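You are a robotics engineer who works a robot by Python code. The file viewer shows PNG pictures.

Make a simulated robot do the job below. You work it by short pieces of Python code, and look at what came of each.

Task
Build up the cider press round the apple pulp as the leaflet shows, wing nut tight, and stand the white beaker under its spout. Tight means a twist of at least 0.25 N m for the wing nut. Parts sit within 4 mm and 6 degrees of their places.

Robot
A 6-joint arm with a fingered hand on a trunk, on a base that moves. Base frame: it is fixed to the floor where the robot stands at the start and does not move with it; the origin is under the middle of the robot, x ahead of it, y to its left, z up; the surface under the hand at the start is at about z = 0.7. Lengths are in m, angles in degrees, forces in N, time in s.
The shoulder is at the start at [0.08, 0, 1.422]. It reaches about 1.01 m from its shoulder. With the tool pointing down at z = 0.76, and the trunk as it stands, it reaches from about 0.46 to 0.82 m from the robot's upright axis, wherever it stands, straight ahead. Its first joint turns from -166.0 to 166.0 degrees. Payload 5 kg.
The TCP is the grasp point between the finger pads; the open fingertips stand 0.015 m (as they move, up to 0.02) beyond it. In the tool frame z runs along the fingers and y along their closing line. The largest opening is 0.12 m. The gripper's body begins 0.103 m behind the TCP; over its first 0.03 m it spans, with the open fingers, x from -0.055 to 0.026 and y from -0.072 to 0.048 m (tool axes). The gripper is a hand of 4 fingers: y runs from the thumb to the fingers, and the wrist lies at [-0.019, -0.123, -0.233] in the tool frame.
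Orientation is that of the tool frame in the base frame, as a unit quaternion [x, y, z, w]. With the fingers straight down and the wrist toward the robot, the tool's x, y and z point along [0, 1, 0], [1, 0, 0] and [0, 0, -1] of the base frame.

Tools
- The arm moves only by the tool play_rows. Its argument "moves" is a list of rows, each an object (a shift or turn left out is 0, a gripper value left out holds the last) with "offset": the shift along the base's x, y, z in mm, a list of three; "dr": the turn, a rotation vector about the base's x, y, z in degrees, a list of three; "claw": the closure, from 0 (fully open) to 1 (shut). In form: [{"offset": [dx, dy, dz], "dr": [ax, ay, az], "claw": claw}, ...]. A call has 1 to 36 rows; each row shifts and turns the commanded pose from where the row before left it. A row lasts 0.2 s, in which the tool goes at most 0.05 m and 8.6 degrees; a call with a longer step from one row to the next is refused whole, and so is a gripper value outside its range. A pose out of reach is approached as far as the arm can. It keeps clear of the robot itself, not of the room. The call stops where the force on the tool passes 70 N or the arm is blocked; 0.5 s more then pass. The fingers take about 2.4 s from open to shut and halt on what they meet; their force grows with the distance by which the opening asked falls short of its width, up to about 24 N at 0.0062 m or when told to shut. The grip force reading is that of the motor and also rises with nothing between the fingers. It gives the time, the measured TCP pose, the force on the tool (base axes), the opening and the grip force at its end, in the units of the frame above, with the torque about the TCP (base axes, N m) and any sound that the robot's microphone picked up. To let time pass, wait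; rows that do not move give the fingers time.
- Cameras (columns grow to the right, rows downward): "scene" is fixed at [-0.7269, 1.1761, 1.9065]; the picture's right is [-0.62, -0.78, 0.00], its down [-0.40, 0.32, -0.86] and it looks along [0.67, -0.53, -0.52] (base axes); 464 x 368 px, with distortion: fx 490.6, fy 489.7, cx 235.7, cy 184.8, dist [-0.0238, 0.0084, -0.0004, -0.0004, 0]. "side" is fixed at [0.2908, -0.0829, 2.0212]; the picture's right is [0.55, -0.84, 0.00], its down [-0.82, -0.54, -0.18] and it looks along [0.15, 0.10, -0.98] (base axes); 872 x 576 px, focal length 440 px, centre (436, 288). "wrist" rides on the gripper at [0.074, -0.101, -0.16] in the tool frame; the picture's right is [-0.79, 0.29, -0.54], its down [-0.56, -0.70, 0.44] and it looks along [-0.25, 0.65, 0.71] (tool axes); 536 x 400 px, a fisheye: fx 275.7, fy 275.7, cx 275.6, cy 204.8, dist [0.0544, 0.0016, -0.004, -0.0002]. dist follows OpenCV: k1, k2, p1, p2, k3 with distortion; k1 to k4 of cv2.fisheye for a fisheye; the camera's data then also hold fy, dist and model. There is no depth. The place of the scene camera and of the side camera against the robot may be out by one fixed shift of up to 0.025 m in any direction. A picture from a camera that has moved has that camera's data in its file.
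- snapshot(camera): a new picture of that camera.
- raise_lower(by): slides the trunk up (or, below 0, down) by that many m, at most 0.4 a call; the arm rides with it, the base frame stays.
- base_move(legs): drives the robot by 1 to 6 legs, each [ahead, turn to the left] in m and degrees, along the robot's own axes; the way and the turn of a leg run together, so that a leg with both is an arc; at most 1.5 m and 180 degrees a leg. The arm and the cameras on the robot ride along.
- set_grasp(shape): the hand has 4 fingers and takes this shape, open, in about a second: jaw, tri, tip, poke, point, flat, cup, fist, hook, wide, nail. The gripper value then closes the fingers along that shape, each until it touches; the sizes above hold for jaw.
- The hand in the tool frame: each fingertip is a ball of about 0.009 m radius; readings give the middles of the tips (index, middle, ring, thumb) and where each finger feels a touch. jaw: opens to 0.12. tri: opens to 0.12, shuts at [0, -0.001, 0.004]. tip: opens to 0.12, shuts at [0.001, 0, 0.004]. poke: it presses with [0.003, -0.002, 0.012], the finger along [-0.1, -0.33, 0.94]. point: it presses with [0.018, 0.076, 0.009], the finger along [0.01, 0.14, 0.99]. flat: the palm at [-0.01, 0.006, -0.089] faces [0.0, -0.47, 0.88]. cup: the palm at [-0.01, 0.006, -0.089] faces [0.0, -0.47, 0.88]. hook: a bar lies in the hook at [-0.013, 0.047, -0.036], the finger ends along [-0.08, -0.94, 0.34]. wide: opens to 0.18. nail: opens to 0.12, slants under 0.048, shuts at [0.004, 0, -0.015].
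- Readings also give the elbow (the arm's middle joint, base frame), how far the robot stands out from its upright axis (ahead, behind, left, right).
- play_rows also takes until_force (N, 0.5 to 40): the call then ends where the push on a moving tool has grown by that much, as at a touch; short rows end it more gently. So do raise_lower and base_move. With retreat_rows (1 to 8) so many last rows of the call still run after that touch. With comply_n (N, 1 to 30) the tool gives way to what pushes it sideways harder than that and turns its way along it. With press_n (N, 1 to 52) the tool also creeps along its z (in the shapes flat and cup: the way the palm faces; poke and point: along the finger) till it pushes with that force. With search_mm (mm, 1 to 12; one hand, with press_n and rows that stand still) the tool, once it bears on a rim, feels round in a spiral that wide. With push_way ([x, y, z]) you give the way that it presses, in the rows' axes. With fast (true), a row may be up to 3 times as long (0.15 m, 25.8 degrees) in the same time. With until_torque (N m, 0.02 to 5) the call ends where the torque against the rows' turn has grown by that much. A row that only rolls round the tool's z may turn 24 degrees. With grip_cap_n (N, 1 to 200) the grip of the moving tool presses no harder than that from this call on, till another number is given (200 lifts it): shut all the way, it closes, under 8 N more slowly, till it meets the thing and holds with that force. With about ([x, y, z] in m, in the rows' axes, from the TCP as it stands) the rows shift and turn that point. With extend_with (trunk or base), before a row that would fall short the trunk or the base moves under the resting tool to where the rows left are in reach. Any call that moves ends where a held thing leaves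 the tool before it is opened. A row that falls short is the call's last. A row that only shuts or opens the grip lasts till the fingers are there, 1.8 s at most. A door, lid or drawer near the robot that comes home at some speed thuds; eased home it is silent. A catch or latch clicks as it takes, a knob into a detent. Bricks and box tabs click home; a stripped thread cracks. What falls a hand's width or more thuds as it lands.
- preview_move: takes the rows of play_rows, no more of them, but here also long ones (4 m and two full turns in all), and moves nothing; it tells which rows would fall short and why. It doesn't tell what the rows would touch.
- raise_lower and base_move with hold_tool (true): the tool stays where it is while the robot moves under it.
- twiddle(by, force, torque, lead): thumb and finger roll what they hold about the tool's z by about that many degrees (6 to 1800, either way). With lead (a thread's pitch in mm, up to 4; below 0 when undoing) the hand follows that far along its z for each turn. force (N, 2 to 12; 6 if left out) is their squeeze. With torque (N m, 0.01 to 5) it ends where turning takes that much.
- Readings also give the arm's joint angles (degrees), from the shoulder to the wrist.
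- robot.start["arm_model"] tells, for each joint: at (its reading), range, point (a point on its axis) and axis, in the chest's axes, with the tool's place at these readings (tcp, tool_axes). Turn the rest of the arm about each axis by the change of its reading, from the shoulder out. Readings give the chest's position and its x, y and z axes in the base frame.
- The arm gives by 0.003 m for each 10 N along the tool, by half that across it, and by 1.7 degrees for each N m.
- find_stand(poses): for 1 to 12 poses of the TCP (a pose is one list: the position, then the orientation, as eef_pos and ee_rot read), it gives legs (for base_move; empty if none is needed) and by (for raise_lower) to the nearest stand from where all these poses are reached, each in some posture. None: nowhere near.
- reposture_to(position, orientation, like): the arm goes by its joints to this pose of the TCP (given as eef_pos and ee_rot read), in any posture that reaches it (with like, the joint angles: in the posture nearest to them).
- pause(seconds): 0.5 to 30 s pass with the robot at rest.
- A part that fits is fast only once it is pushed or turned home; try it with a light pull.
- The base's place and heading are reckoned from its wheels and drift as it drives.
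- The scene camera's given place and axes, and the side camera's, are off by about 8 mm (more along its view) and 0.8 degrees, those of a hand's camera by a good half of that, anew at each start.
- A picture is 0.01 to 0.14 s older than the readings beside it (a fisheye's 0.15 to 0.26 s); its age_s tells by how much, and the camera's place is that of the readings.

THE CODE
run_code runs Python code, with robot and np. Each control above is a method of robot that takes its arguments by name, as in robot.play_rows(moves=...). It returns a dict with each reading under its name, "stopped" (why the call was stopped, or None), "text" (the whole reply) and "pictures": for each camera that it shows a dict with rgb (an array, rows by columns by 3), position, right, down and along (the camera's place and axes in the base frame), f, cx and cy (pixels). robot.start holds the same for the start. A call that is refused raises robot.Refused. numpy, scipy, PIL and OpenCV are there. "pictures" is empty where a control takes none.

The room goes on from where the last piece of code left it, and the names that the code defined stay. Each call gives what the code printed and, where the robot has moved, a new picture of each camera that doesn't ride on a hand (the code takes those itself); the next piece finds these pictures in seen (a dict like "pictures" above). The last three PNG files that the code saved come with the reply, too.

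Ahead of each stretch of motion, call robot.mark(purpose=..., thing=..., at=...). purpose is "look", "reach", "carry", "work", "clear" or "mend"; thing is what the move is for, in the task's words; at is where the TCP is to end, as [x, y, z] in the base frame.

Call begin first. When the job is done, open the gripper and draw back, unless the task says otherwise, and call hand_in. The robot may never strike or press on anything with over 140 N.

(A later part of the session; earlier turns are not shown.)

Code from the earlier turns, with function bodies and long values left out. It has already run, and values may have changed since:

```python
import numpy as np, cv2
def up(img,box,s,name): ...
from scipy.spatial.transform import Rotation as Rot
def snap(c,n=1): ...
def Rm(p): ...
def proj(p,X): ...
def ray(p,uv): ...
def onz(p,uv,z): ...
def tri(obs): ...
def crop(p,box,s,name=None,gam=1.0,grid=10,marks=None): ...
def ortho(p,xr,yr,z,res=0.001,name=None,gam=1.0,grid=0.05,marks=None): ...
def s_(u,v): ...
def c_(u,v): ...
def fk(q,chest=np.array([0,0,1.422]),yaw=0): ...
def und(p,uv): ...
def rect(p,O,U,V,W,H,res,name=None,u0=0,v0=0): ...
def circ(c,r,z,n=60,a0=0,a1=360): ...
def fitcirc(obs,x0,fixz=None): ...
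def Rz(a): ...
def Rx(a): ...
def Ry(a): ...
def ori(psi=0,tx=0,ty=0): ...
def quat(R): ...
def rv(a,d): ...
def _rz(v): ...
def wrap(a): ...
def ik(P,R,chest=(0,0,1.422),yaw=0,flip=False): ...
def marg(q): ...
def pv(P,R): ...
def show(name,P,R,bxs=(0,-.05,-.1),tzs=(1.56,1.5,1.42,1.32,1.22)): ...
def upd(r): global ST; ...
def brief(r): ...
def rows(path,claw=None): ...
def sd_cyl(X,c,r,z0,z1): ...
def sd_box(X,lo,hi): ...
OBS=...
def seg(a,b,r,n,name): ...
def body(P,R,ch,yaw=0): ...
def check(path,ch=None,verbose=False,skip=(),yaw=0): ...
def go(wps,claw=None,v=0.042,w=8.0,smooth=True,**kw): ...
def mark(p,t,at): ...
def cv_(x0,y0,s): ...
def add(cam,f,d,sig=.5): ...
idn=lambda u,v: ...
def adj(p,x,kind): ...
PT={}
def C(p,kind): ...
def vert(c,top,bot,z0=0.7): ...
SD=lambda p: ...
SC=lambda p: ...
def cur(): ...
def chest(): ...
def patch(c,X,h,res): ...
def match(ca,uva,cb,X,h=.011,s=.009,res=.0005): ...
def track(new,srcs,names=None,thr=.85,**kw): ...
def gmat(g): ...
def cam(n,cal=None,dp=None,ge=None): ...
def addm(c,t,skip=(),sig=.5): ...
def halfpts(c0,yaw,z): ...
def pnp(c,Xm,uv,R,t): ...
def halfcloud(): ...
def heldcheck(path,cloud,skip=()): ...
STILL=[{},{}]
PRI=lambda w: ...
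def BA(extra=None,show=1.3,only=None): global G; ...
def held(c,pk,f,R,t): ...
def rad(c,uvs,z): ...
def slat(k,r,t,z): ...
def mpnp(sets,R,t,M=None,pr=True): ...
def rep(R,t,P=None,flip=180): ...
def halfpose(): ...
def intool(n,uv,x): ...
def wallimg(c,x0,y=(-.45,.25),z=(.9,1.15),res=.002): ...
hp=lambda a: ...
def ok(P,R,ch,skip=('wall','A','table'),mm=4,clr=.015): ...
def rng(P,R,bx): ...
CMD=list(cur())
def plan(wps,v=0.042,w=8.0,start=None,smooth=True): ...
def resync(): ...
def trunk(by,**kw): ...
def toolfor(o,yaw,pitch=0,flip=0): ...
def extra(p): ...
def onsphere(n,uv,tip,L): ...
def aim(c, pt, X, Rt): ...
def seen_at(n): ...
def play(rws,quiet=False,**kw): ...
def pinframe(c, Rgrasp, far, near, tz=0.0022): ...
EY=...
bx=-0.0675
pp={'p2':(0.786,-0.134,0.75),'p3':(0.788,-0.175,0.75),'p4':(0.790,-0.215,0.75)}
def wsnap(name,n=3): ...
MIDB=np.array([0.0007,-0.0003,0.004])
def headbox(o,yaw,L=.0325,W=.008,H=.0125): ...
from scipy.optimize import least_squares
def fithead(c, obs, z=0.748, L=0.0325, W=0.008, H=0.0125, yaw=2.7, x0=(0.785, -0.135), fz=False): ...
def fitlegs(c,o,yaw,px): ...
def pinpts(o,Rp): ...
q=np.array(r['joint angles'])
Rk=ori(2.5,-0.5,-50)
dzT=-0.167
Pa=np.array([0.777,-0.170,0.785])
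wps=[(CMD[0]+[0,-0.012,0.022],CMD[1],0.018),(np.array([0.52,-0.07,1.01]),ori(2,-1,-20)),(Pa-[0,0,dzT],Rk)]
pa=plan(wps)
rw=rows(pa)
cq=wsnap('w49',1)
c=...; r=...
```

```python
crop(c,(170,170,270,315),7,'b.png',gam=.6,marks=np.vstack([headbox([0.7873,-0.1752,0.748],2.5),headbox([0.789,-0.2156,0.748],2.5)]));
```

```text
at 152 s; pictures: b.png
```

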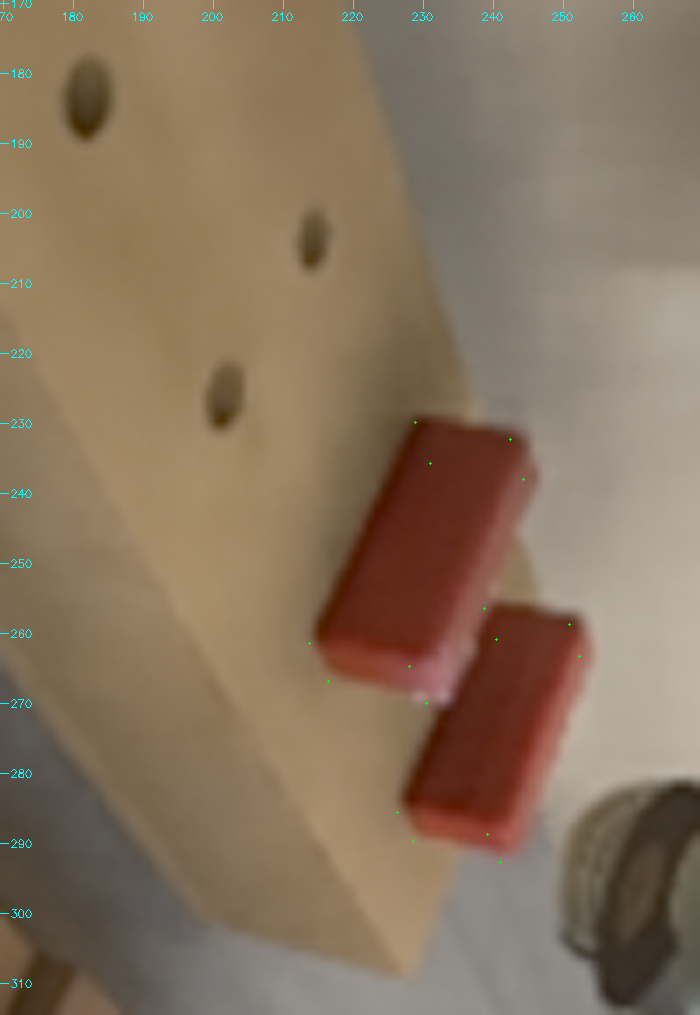

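```python
def rackpts(i,kind,a,b=0,h=0):
    o=np.array([0.7855,-0.1348,0.748])+Rz(2.5)@[0,-0.0404*(i-2),0]
    return o+Rz(2.5)@([a*.0109,0,-.0135] if kind=='h' else [a*.01625,b*.004,-h*.0125])
obs=[(rackpts(1,'h',-1),(182.2,183.6)),(rackpts(2,'h',1),(214.4,203.8)),(rackpts(2,'h',-1),(201.7,226.2)),
 (rackpts(3,'c',1,1,1),(229.5,228.6)),(rackpts(3,'c',1,1,0),(244.3,231)),(rackpts(3,'c',1,-1,0),(246.8,237)),(rackpts(3,'c',-1,1,1),(214.6,260.6)),(rackpts(3,'c',-1,-1,1),(217,266.2)),(rackpts(3,'c',-1,-1,0),(232.5,270)),
 (rackpts(4,'c',1,1,0),(252.3,257.3)),(rackpts(4,'c',1,-1,0),(254.3,262.3)),(rackpts(4,'c',-1,1,1),(227.3,284)),(rackpts(4,'c',-1,-1,1),(229.6,288.8)),(rackpts(4,'c',-1,-1,0),(242.8,291.7))]
def shiftfit(c,obs,sig=.002):
    X=np.array([o[0] for o in obs]);U=np.array([o[1] for o in obs])
    s=least_squares(lambda p:np.r_[(proj(c,X+p)-U).ravel()/.5,p/sig],np.zeros(3)); print(s.x,np.round(s.fun[:-3]*.5,1)); return s.x
sh=shiftfit(c,obs)
o3=np.array([0.7855,-0.1348,0.748])+Rz(2.5)@[0,-0.0404,0]+sh; print(o3,c['P']+c['R']@MIDB)
```

```text
[0.0007 0.0003 0.0009] [ 0.9 -1.4  0.7 -0.2  0.9 -0.5  0.5  0.6 -0.7  0.5 -1.4  0.3  0.3  0.1  0.6 -0.1 -0.8 -0.7 -0.4  0.8 -0.9  0.3  0.1  0.9 -0.   0.2 -0.7  0.3]
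[ 0.788  -0.1748  0.7489] [ 0.781  -0.1713  0.7809]
at 152 s; pictures: none, as the robot has not moved
```

```python
MIDB=np.array([0.0,0.0003,0.004])
Rk=ori(2.5,-0.5,-50)
Pc,Rc=aim(c,MIDB,o3+[-0.0005,0,0.0115],Rk); print(Pc)
r=play(rows(plan([(Pc,Rc)],v=0.011))+STILL)
c=wsnap('w51'); print(c['P'],c['Pr'])
crop(c,(190,170,310,315),7,'b.png',gam=.6,marks=[o[0]+sh for o in obs]);
```

```text
[ 0.7828 -0.1731  0.764 ]
t 153.8 stop: None P [ 0.7879 -0.1756  0.7618] zax [ 0.0328 -0.7676 -0.6401] yax [0.9993 0.0382 0.0055] F [0.8, 0.1, -1.2] T [-0.03, -0.03, 0.0] w 0.0347 g 0.0 chest 1.275
    mean force: [0.4, -0.29, -0.23]
    joint angles: [1.4, 44.7, 0.0, 36.8, -54.6, -44.7, 6.3]
    joints allow a turn about the tool's z of: [10.0, -40.0]
    off cmd mm [ 5.1 -2.5 -2.2] deg [ 0.  -0.  -0.6]
[ 0.787  -0.1724  0.7607] [ 0.7879 -0.1756  0.7618]
at 154 s; pictures: scene, side, b.png
```

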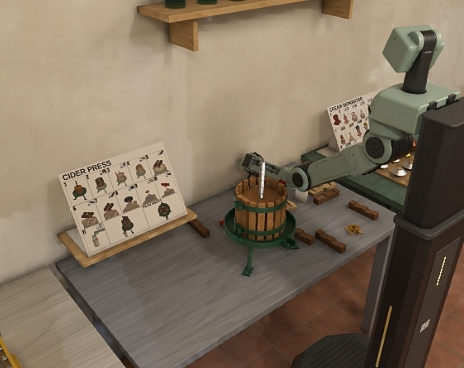

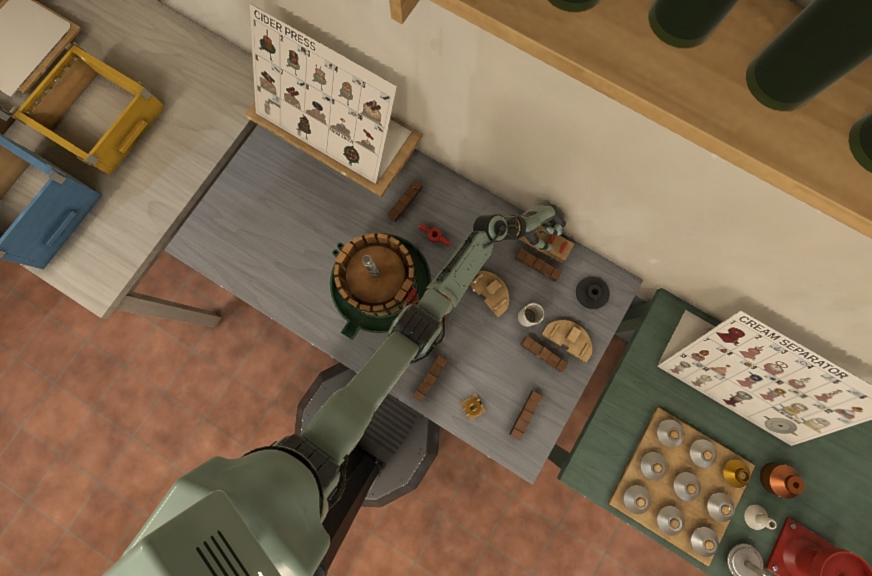

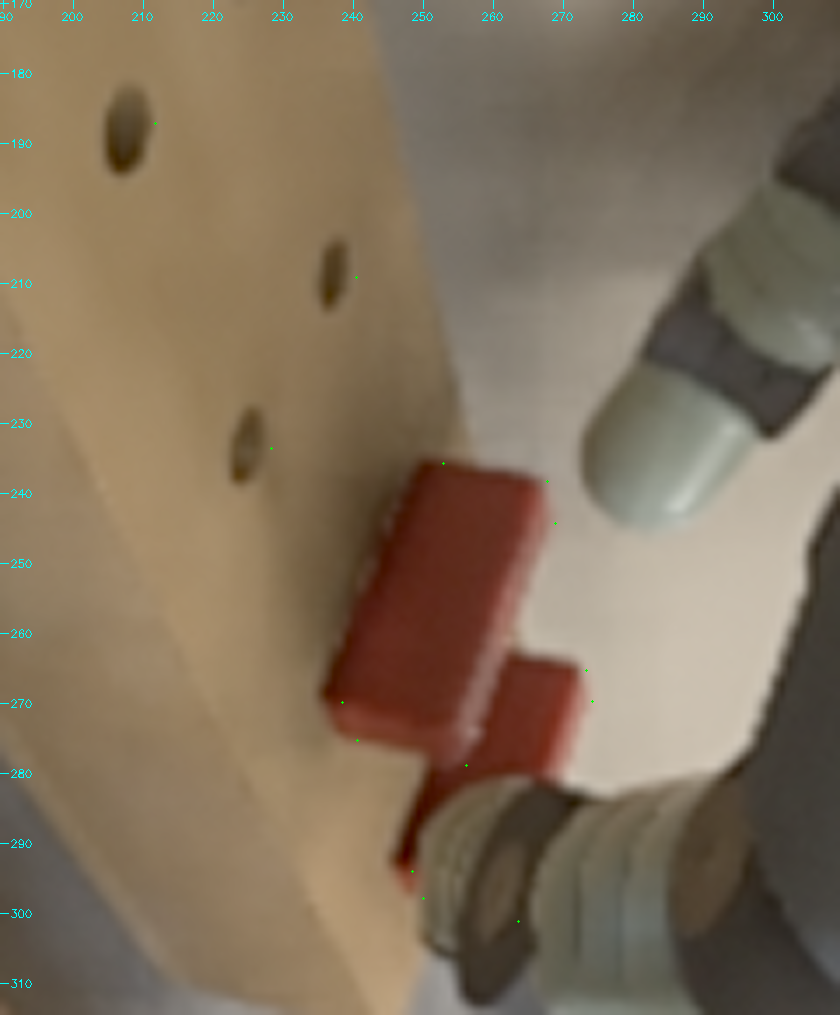

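```python
obs=[(rackpts(1,'h',-1),(207.5,188.2)),(rackpts(2,'h',1),(237.2,208.7)),(rackpts(2,'h',-1),(224.8,233.3)),
 (rackpts(3,'c',1,1,1),(249.8,235)),(rackpts(3,'c',1,1,0),(266.6,237.8)),(rackpts(3,'c',1,-1,0),(268,243.5)),(rackpts(3,'c',-1,1,1),(235.4,268.8)),(rackpts(3,'c',-1,-1,1),(237.6,274.6)),(rackpts(3,'c',-1,-1,0),(254.5,278.5)),
 (rackpts(4,'c',1,1,0),(272,264)),(rackpts(4,'c',-1,1,1),(245.4,292.5))]
sh=shiftfit(c,obs)
o3=np.array([0.7855,-0.1348,0.748])+Rz(2.5)@[0,-0.0404,0]+sh; print(o3,o3-(c['P']+c['R']@MIDB))
```

```text
[ 0.0008  0.0002 -0.0012] [ 0.9 -1.4  0.5  0.1  0.7 -0.3  0.6  0.2 -1.4  0.  -1.5  0.3  0.4  0.5  0.5  0.1 -1.  -0.3 -1.   0.8  0.7  0.9]
[ 0.7881 -0.1749  0.7468] [ 0.0007  0.0005 -0.0113]
at 154 s; pictures: none, as the robot has not moved
```

```python
r=play([{'offset':[0.5,1.3,-3]},{'offset':[0,0,-4]},{'offset':[0,0,-4]},{'offset':[0,0,-3]}],until_force=2.5)
r=play(STILL,quiet=True)
c=wsnap('w52'); print(c['P'],c['Pr'],r['touch'],r['ft_force'])
crop(c,(230,210,310,310),10,'b.png',gam=.7);
```

```text
t 155.0 stop: None P [ 0.7878 -0.1714  0.7471] zax [ 0.0328 -0.7676 -0.6401] yax [0.9993 0.0382 0.0055] F [0.3, 0.5, -0.5] T [-0.01, 0.03, 0.02] w 0.0347 g 0.1 chest 1.2751
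    joint angles: [1.2, 46.6, 0.0, 30.7, -58.4, -42.5, 11.6]
    joints allow a turn about the tool's z of: [10.0, -30.0]
    off cmd mm [ 4.4  0.3 -2.9] deg [ 0.  -0.  -0.6]
Traceback (most recent call last):
  File "code103", line 3, in <module>
    c=wsnap('w52'); print(c['P'],c['Pr'],r['touch'],r['ft_force'])
                                         ~^^^^^^^^^
KeyError: 'touch'
at 156 s; pictures: scene, side
```

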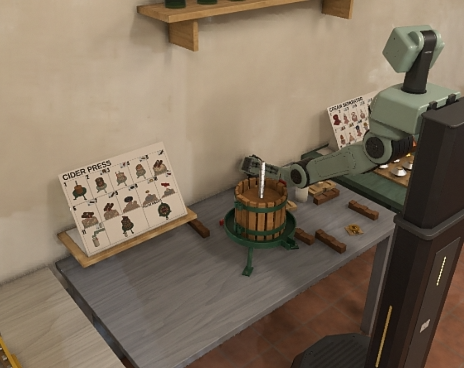

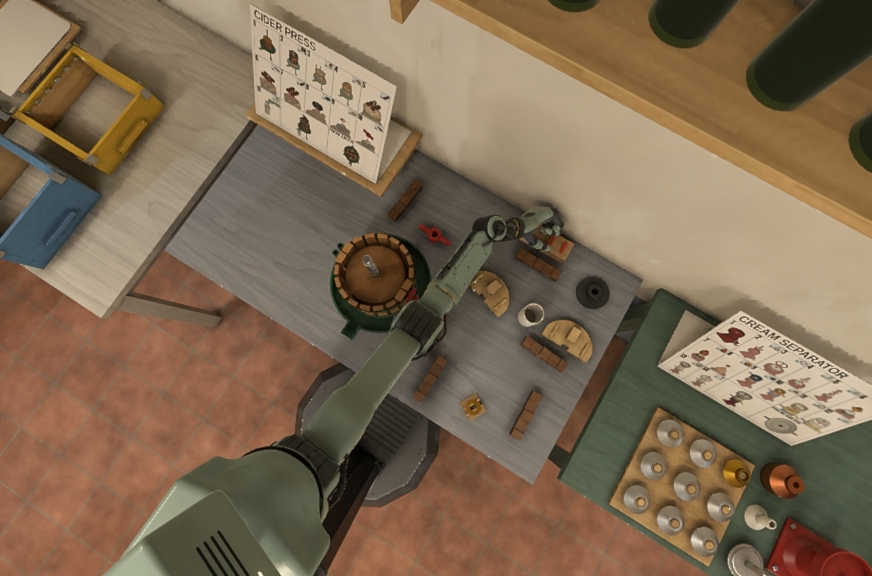

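```python
print(c['P'],c['Pr'],r['fingertips'])
crop(c,(210,180,310,310),8,'b.png',gam=.7,marks=[o[0]+sh for o in obs]);
```

```text
[ 0.7873 -0.1702  0.7467] [ 0.7877 -0.1715  0.7471] [[0.0005, 0.0267, 0.0047], [-0.0113, -0.0037, -0.056], [-0.0325, -0.0083, -0.0659], [-0.0003, -0.0278, 0.0036]]
at 156 s; pictures: b.png
```

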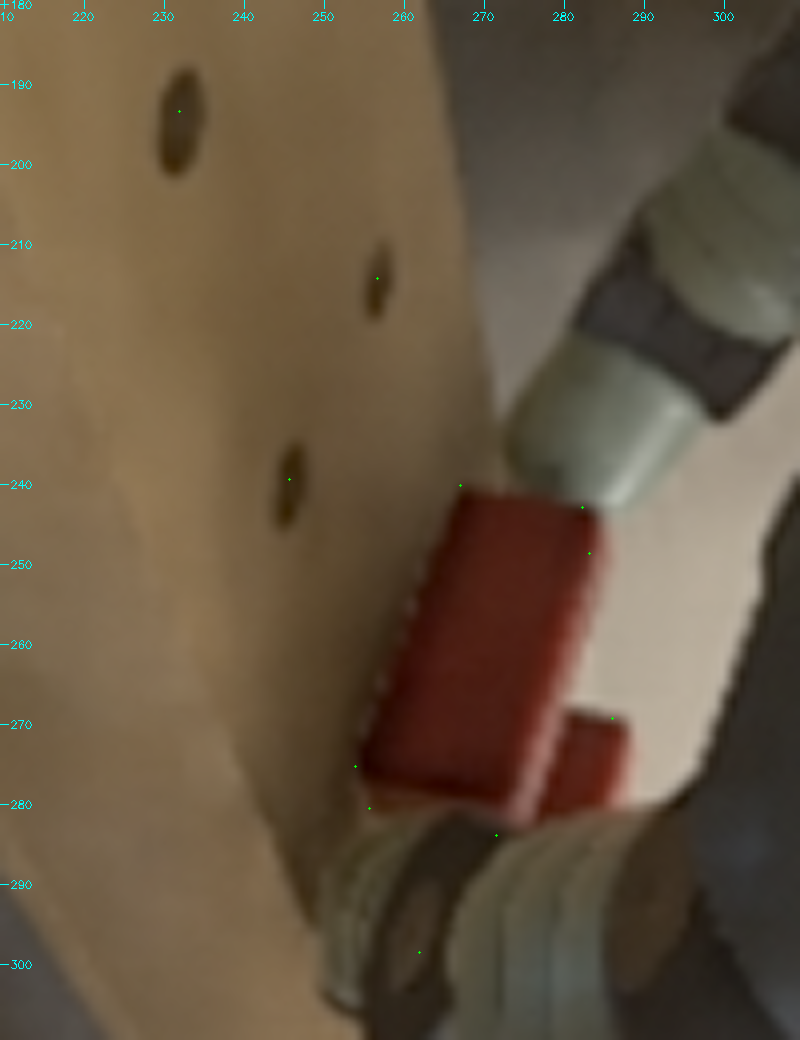

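```python
r=play([{'offset':[0,-0.5,0]},{'claw':1.0},{}],grip_cap_n=14)
print(r['fingertips'])
c=wsnap('w53'); print(c['P'],c['Pr'])
crop(c,(210,180,310,310),8,'b.png',gam=.7,marks=[o[0]+sh for o in obs]);
```

```text
t 157.0 stop: None P [ 0.7875 -0.1743  0.7484] zax [ 0.0328 -0.7676 -0.6401] yax [0.9993 0.0382 0.0055] F [0.7, -0.5, 0.6] T [-0.04, -0.03, -0.03] w 0.03 g 6.7 chest 1.2751
    mean force: [-0.02, -0.38, 0.85]
    touch: [[-0.0008, 0.0164, 0.0058], -, -, [0.0003, -0.0185, 0.004]]
    joint angles: [1.3, 46.4, 0.0, 31.1, -58.2, -42.5, 11.3]
    joints allow a turn about the tool's z of: [10.0, -30.0]
    off cmd mm [ 4.2 -2.1 -1.6] deg [ 0.  -0.  -0.6]
[[0.0008, 0.0217, 0.0046], [-0.0109, -0.0035, -0.0645], [-0.0331, -0.0074, -0.0737], [-0.0003, -0.0261, 0.0036]]
[ 0.7882 -0.1724  0.7482] [ 0.7875 -0.1743  0.7484]
at 157 s; pictures: scene, side, b.png
```

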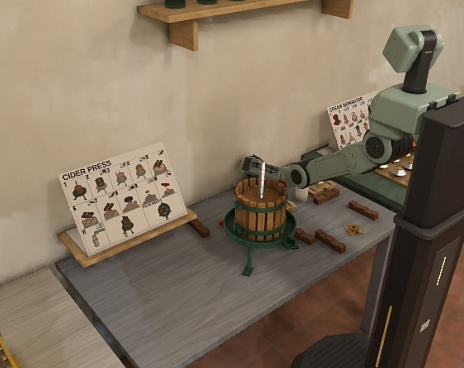

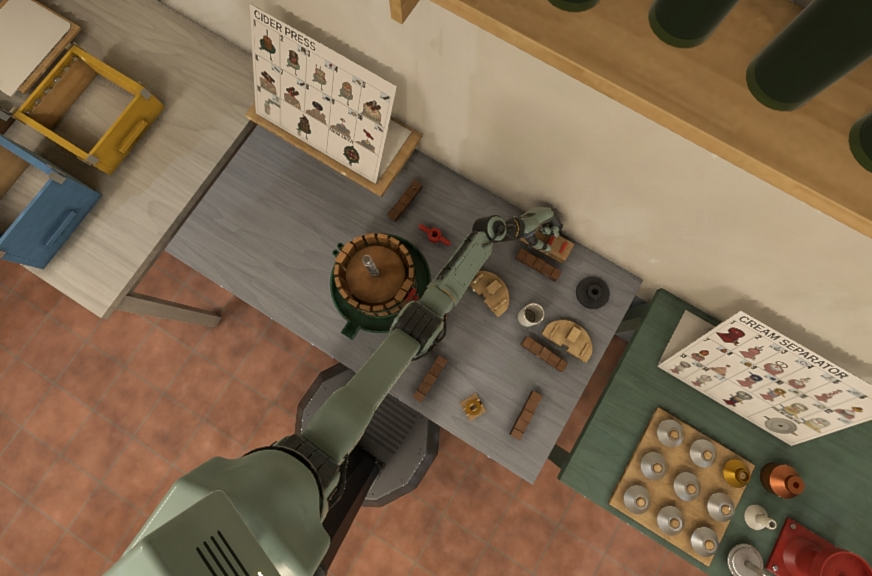

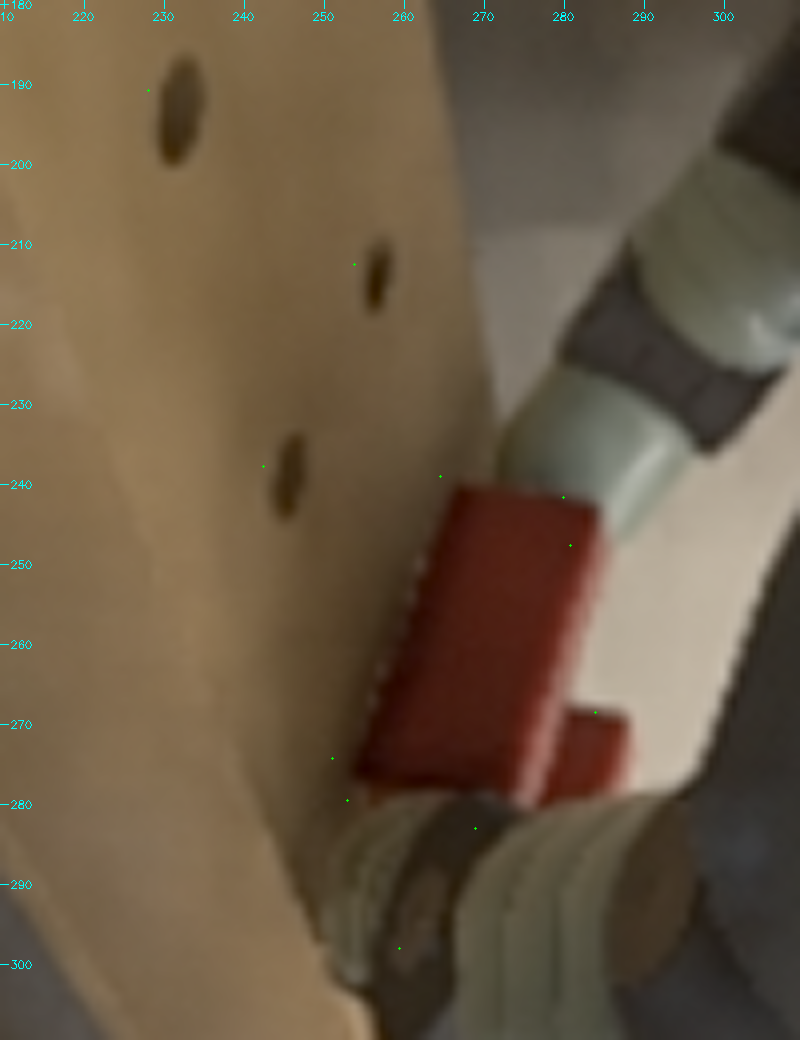

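```python
obs=[(rackpts(1,'h',-1),(232,193.4)),(rackpts(2,'h',1),(256.6,214)),(rackpts(2,'h',-1),(245.6,239)),
 (rackpts(3,'c',1,1,1),(266.8,240)),(rackpts(3,'c',1,1,0),(284.3,242.3)),(rackpts(3,'c',1,-1,0),(285.5,248)),(rackpts(3,'c',-1,1,1),(253.6,276.4)),
 (rackpts(4,'c',1,1,0),(287.7,269))]
sh=shiftfit(c,obs)
o3=np.array([0.7855,-0.1348,0.748])+Rz(2.5)@[0,-0.0404,0]+sh
trel=c['R'].T@(o3-c['P']); Rrel=c['R'].T@Rz(2.5); print(o3,trel, c['R']@trel)
dzT=0.175
Pt,Rt=toolfor([0.3935,0.2678+0.02,0.866+0.042+0.012],1.9)
st=(CMD[0]+[0,0,dzT],CMD[1])
wps=[(np.array([0.62,-0.08,1.07]),Rt),(np.array([0.50,0.08,1.10]),Rt),(np.array([0.47,0.22,1.08]),Rt),(np.array([0.42,0.315,0.99]),Rt),(Pt+[0,0.012,0.012],Rt,0.03),(Pt,Rt,0.015)]
pa=plan(wps,start=st); check(pa,chest()+[0,0,dzT],verbose=True)
PH=np.array([trel+Rrel@v for v in [(.011,0,-.042),(-.011,0,-.042)]])
print(min((f(np.array([P+R@p for P,R in pa for p in PH])).min(),n) for n,f in OBS.items()))
```

```text
[0.0001 0.0003 0.0015] [ 0.3 -1.2  0.7 -0.2  0.5  0.3  0.9  0.2 -1.2  0.6 -1.6  0.9  0.7 -0.6 -0.9  0.7]
[ 0.7874 -0.1749  0.7495] [-0.0026 -0.0009  0.001 ] [-0.0008 -0.0025  0.0013]
0 [ 0.7833 -0.1723  0.925 ] [  1.  45.   0.  35. -56. -43.   8.] m33
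1 [ 0.7763 -0.1683  0.9313] [  1.  42.   0.  41. -53. -46.   4.] m39
2 [ 0.755  -0.1563  0.9502] [  0.  36.   0.  55. -48. -52.  -3.] m53
3 [ 0.7267 -0.1403  0.9753] [ -2.  31.   0.  68. -45. -59.  -9.] m56
4 [ 0.6983 -0.1243  1.0005] [ -3.  27.   0.  79. -44. -65. -13.] m50
5 [ 0.67   -0.1083  1.0256] [ -5.  24.   0.  88. -43. -71. -16.] m44
6 [ 0.6419 -0.0913  1.0496] [ -8.  22.   0.  96. -44. -76. -18.] m39
7 [ 0.615  -0.0692  1.0678] [-11.  20.   0. 102. -45. -81. -19.] m34
8 [ 0.5899 -0.0398  1.0775] [-15.  18.   0. 107. -47. -86. -19.] m29
9 [ 0.5655 -0.0073  1.0836] [-20.  17.   0. 110. -50. -90. -18.] m25
10 [0.541  0.0253 1.0897] [-25.  16.   0. 112. -53. -94. -16.] m21
11 [0.5179 0.0584 1.0949] [-30.  16.   0. 114. -57. -98. -15.] m17
12 [0.5    0.0939 1.0962] [ -35.   17.    0.  113.  -59. -101.  -13.] m14
13 [0.4888 0.1325 1.0925] [ -40.   18.    0.  110.  -62. -104.  -10.] m11
14 [0.4802 0.1723 1.0868] [ -44.   20.    0.  106.  -63. -106.   -6.] m9
15 [0.4704 0.2098 1.077 ] [ -48.   22.    0.  101.  -64. -107.   -2.] m8
16 [0.4579 0.2418 1.0578] [ -52.   23.    0.   96.  -65. -108.    4.] m7
17 [0.4435 0.2703 1.0324] [ -55.   24.    0.   90.  -64. -109.   10.] m6
18 [0.4292 0.2949 1.0059] [ -57.   24.    0.   85.  -63. -109.   16.] m6
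19 [0.416  0.3077 0.9795] [ -59.   24.    0.   80.  -62. -108.   21.] m7
20 [0.4045 0.3069 0.9537] [ -60.   23.    0.   78.  -61. -108.   24.] m7
21 [0.3968 0.2996 0.9325] [ -61.   21.    0.   77.  -61. -107.   27.] m8
22 [0.3944 0.2928 0.9213] [ -61.   20.    0.   77.  -60. -106.   28.] m9
23 [0.3944 0.2903 0.9187] [ -60.   20.    0.   77.  -60. -106.   28.] m9
rows 23 joint margin (np.float64(6.2), 18, array([ -57.,   24.,    0.,   85.,  -63., -109.,   16.])) elbow (np.float64(0.165), np.float64(0.151), 23) {'spindle': (0.035, 'cam', 10), 'wall': (-0.002, 'pip', 0)}
(np.float64(0.021710070492146), 'basket')
at 157 s; pictures: none, as the robot has not moved
```

```python
mark('carry','pin',Pt+[0,-0.02,-0.04])
r=trunk(dzT)
if not r['stopped'] and r['grip_width']>0.025:
    r=play(rows(plan(wps))+STILL)
c=wsnap('w54'); o=c['P']+c['R']@trel; Rp=c['R']@Rrel; print(o,c['Pr'],Rot.from_matrix(Rp).as_euler('xyz',degrees=True))
EL=np.array([np.array([0.3935,0.2678,z])+Rz(1.9)@[s*.0105,0,0] for z in(0.866,0.9654) for s in(1,-1)])
M=np.vstack([EL,pinpts(o,Rp)])
crop(c,(0,0,536,400),2,'a.png',gam=.7,grid=50)
crop(c,(190,210,350,340),6,'b.png',gam=.6,marks=M);
```

```text
t 159.6 stop: None P [ 0.7874 -0.1728  0.9213] zax [ 0.0353 -0.7667 -0.641 ] yax [0.9991 0.0413 0.0056] F [-0.2, 0.3, 0.0] T [-0.01, -0.01, -0.02] w 0.0304 g 6.2 chest 1.4498
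    touch: [[0.0011, 0.0163, 0.0053], -, -, [-0.0005, -0.0181, 0.0029]]
    joint angles: [1.3, 46.4, 0.0, 31.0, -58.2, -42.5, 11.3]
    off cmd mm [ 4.  -0.6 -3.7]
t 164.9 stop: None P [0.3985 0.2892 0.9157] zax [ 0.0216 -0.7671 -0.6411] yax [0.9997 0.0249 0.0039] F [0.4, 0.0, -0.3] T [0.0, -0.01, 0.04] w 0.0273 g 6.3 chest 1.4495
    mean force: [-0.15, -0.36, -0.72]
    touch: [[0.0013, 0.016, 0.0052], -, -, [0.0012, -0.018, 0.0044]]
    joint angles: [-60.1, 20.0, 0.0, 76.5, -59.9, -105.4, 28.4]
    joints allow a turn about the tool's z of: [30.0, -90.0]
    off cmd mm [ 4.2 -1.1 -3. ] deg [ 0.   0.2 -0.3]
[0.3988 0.288  0.9175] [0.3985 0.2892 0.9157] [0.1326 0.1129 1.7111]
at 165 s; pictures: scene, side, a.png, b.png
```

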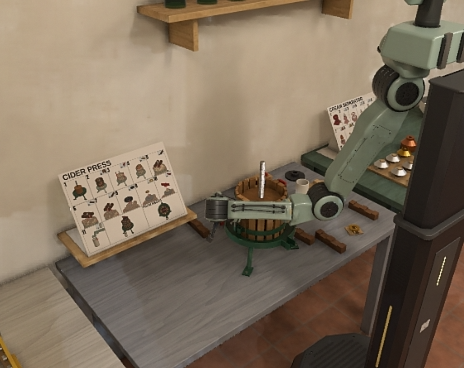

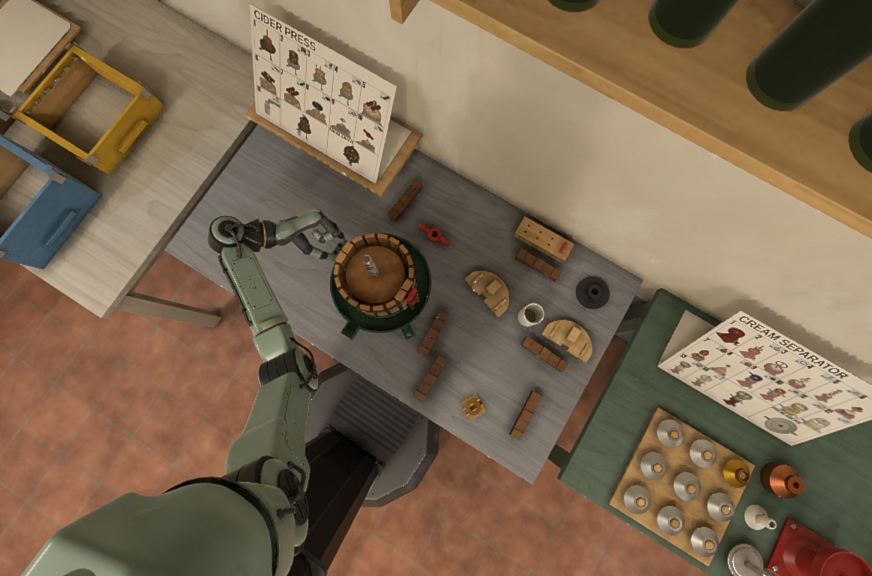

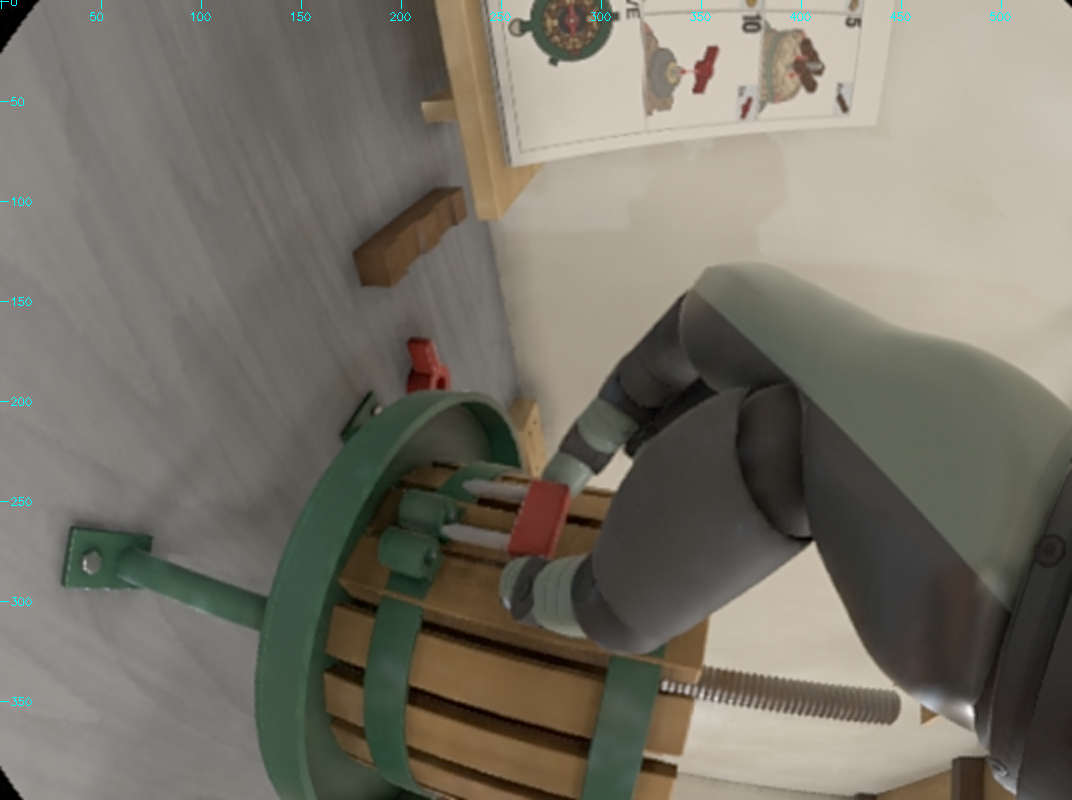

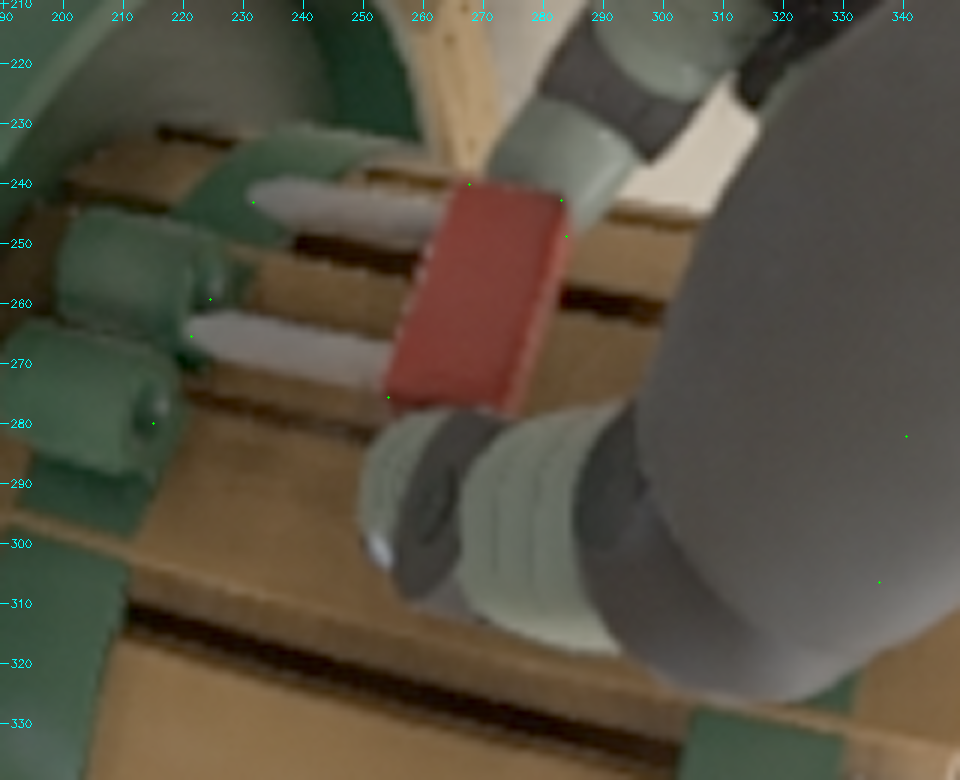

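```python
th_=np.linspace(0,2*np.pi,13)[:-1]
def ringpts(p,rad): return np.array([p+[rad*np.cos(t),rad*np.sin(t),0] for t in th_])
M=np.vstack([ringpts(e,.00825) for e in EL[:2]]+[ringpts(e-[0,0,.02],.00825) for e in EL[:2]]+[EL[:2],pinpts(o,Rp)])
crop(c,(180,230,260,300),12,'b.png',gam=.6,marks=M)
print({k:np.round(v,4) for k,v in PT.items()} if isinstance(PT,dict) else PT)
print(EY)
```

```text
{'aLL': array([0.7044, 0.2066, 0.749 ]), 'aLR': array([ 0.711 , -0.0086,  0.7495]), 'aUL': array([0.7045, 0.2061, 0.8479]), 'aUR': array([ 0.7113, -0.0084,  0.8481]), 'b1H': array([ 0.5778, -0.103 ,  0.7402]), 'b1L': array([ 0.5526, -0.0187,  0.7176]), 'b1R': array([ 0.5132, -0.164 ,  0.7185]), 'b2H': array([ 0.5863, -0.3699,  0.7418]), 'b2R': array([ 0.5393, -0.4454,  0.7186]), 'bUL': array([ 0.3516, -0.0841,  0.8486]), 'beak': array([ 0.5606, -0.2357,  0.7949]), 'brk': array([0.6755, 0.2296, 1.437 ]), 'fR': array([0.3243, 0.0282, 0.7088]), 'k2FR': array([ 0.5067, -0.3998,  0.7298]), 'k2NL': array([ 0.482 , -0.2607,  0.7307]), 'k2NR': array([ 0.4783, -0.3992,  0.7305]), 'kFL': array([ 0.7234, -0.11  ,  0.7303]), 'kFR': array([ 0.7286, -0.2487,  0.7302]), 'kNL': array([ 0.6934, -0.1108,  0.7306]), 'kNR': array([ 0.6992, -0.2498,  0.7303]), 'lBL': array([0.6088, 0.7535, 0.8265]), 'lBR': array([0.6229, 0.3359, 0.8268]), 'lTL': array([0.7573, 0.7578, 1.0854]), 'lTR': array([0.7726, 0.3413, 1.0846]), 'nut': array([0.6169, 0.1322, 0.7266]), 'p1': array([ 0.7813, -0.0933,  0.7493]), 'p2': array([ 0.783 , -0.1324,  0.7489]), 'p3': array([ 0.785 , -0.1723,  0.7487]), 'p4': array([ 0.7881, -0.2125,  0.7467]), 'plate': array([ 0.7318, -0.3618,  0.7248]), 'rFL': array([ 0.8123, -0.0682,  0.7345]), 'rFR': array([ 0.819 , -0.2371,  0.7347]), 'rNL': array([ 0.7532, -0.0709,  0.7343]), 'rNR':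 array([ 0.7605, -0.2403,  0.7345]), 'sp': array([0.3952, 0.1596, 1.096 ]), 'tc': array([ 0.8511, -0.4695,  0.7015]), 'wash': array([ 0.2549, -0.24  ,  0.7182]), 'b2L': array([ 0.5411, -0.2953,  0.7178]), 'bUR': array([ 0.3628, -0.298 ,  0.8471]), 'k3FL': array([ 0.3858, -0.3581,  0.7299]), 'k3FR': array([ 0.3882, -0.386 ,  0.73  ]), 'k3NL': array([ 0.2504, -0.3646,  0.7305]), 'k3NR': array([ 0.2511, -0.3941,  0.7306]), 'tn': array([ 0.1752, -0.4901,  0.7026]), 'fL': array([0.3174, 0.2873, 0.7089]), 'spb': array([0.3952, 0.1593, 0.9511]), 'BLL': array([0.3835, 0.2685, 0.8656]), 'BUL': array([0.3835, 0.2685, 0.9653]), 'BUR': array([0.3876, 0.0523, 0.9654]), 'fB': array([0.5437, 0.1648, 0.715 ]), 'p1f': array([ 0.8005, -0.0935,  0.7477]), 'p1n': array([ 0.7685, -0.0954,  0.7474]), 'p2n': array([ 0.7695, -0.1349,  0.7474]), 'p3n': array([ 0.7722, -0.1757,  0.7473]), 'p4f': array([ 0.8062, -0.214 ,  0.7473]), 'p4n': array([ 0.7739, -0.2155,  0.7472]), 'p4nb': array([ 0.7719, -0.2142,  0.7371]), 'rNRb': array([ 0.7607, -0.2402,  0.699 ])}
{'RU': array([[0.3875, 0.051 , 0.9654],
       [0.4077, 0.0534, 0.9654]]), 'RL': array([[0.3867, 0.0502, 0.866 ],
       [0.4078, 0.0529, 0.866 ]]), 'LU': array([[0.3828, 0.2673, 0.9654],
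       [0.4042, 0.268 , 0.9654]])}
at 165 s; pictures: b.png
```

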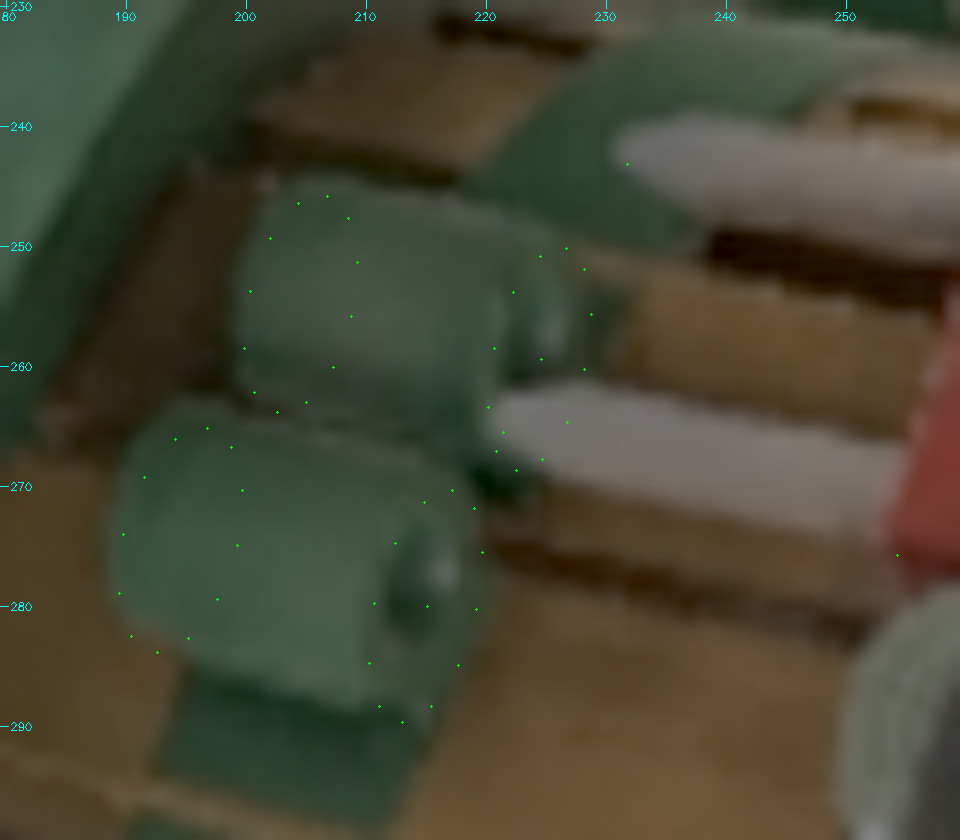

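```python
r=play([{'offset':[-1,-5,-1]}]*4,until_force=4)
r=play(STILL,quiet=True)
c=wsnap('w55'); o=c['P']+c['R']@trel; Rp=c['R']@Rrel; print(o,c['Pr'],r['touch'])
M=np.vstack([ringpts(e,.00825) for e in EL[:2]]+[ringpts(e-[0,0,.02],.00825) for e in EL[:2]]+[EL[:2],pinpts(o,Rp)])
crop(c,(185,215,295,295),9,'b.png',gam=.6,marks=M);
```

```text
t 166.7 stop: stopped in row 4: the force on the tool changed by as much as was asked; the commanded pose now lies on the row's line, as far along as the tool got P [0.395  0.2711 0.9145] zax [ 0.0192 -0.7664 -0.6421] yax [0.9998 0.0218 0.0038] F [0.0, -0.1, -0.7] T [-0.01, 0.0, 0.02] w 0.0277 g 10.7 chest 1.4495
    touch: [[0.0009, 0.0164, 0.0055], -, -, [0.0001, -0.0179, 0.0039]]
    joint angles: [-59.4, 17.4, 0.0, 79.9, -60.1, -105.3, 27.4]
    joints allow a turn about the tool's z of: [30.0, -90.0]
    stopped in row 4: the force on the tool changed by as much as was asked; the commanded pose now lies on the row's line, as far along as the tool got
    off cmd mm [0. 0. 0.] deg [0. 0. 0.]
[0.394  0.2701 0.9149] [0.3953 0.271  0.9146] [[0.0007, 0.0174, 0.0061], None, None, [-0.0012, -0.0204, 0.0064]]
at 167 s; pictures: scene, side, b.png
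```

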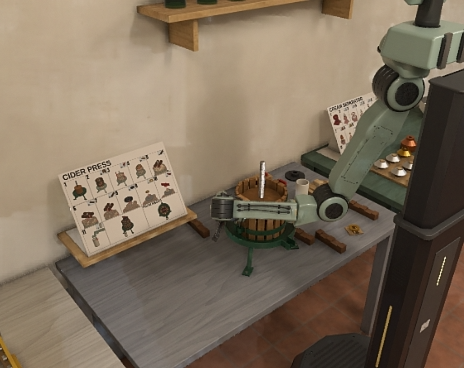

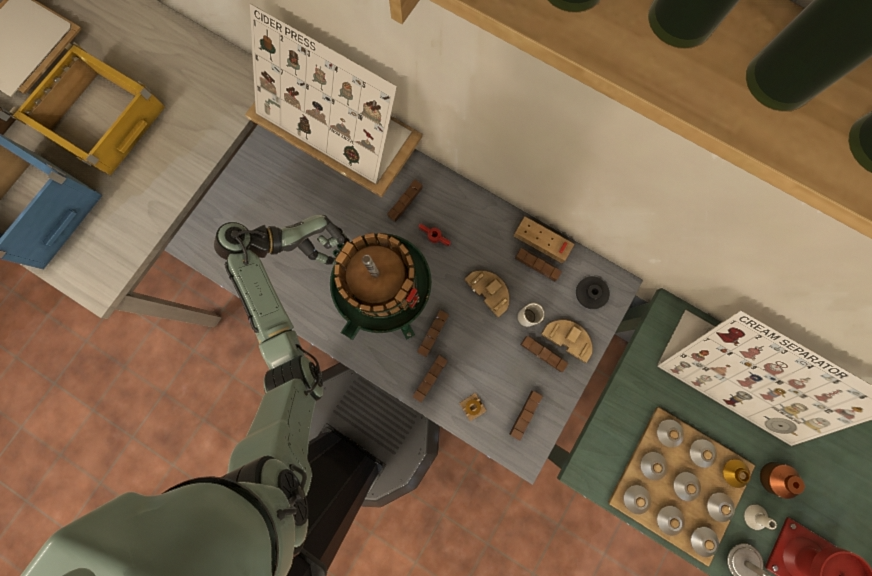

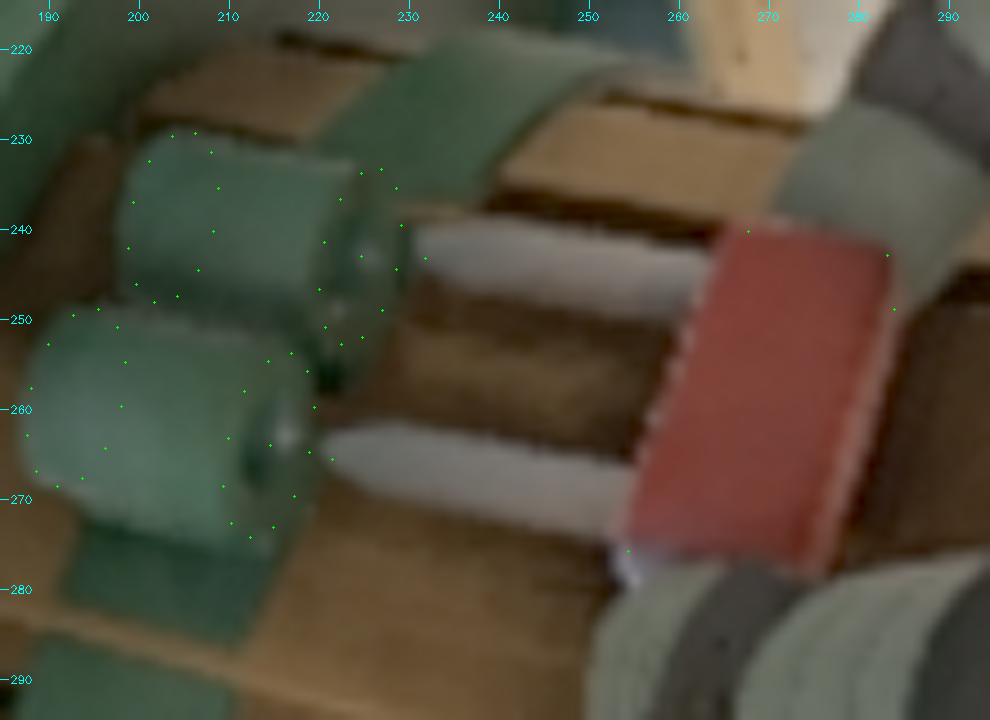

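```python
sd=SD(snap('side',6))
crop(sd,(290,200,380,290),11,'a.png',gam=.7,marks=np.vstack([EL[2:],[c['P']+c['R']@np.array(t) for t in r['fingertips']]]))
crop(c,(240,130,400,340),5,'b.png',gam=.5); print(r['fingertips'])
```

```text
[[0.0008, 0.0217, 0.0046], [-0.0112, -0.0029, -0.07], [-0.0333, -0.005, -0.0776], [0.0009, -0.0245, 0.0034]]
at 167 s; pictures: a.png, b.png
```

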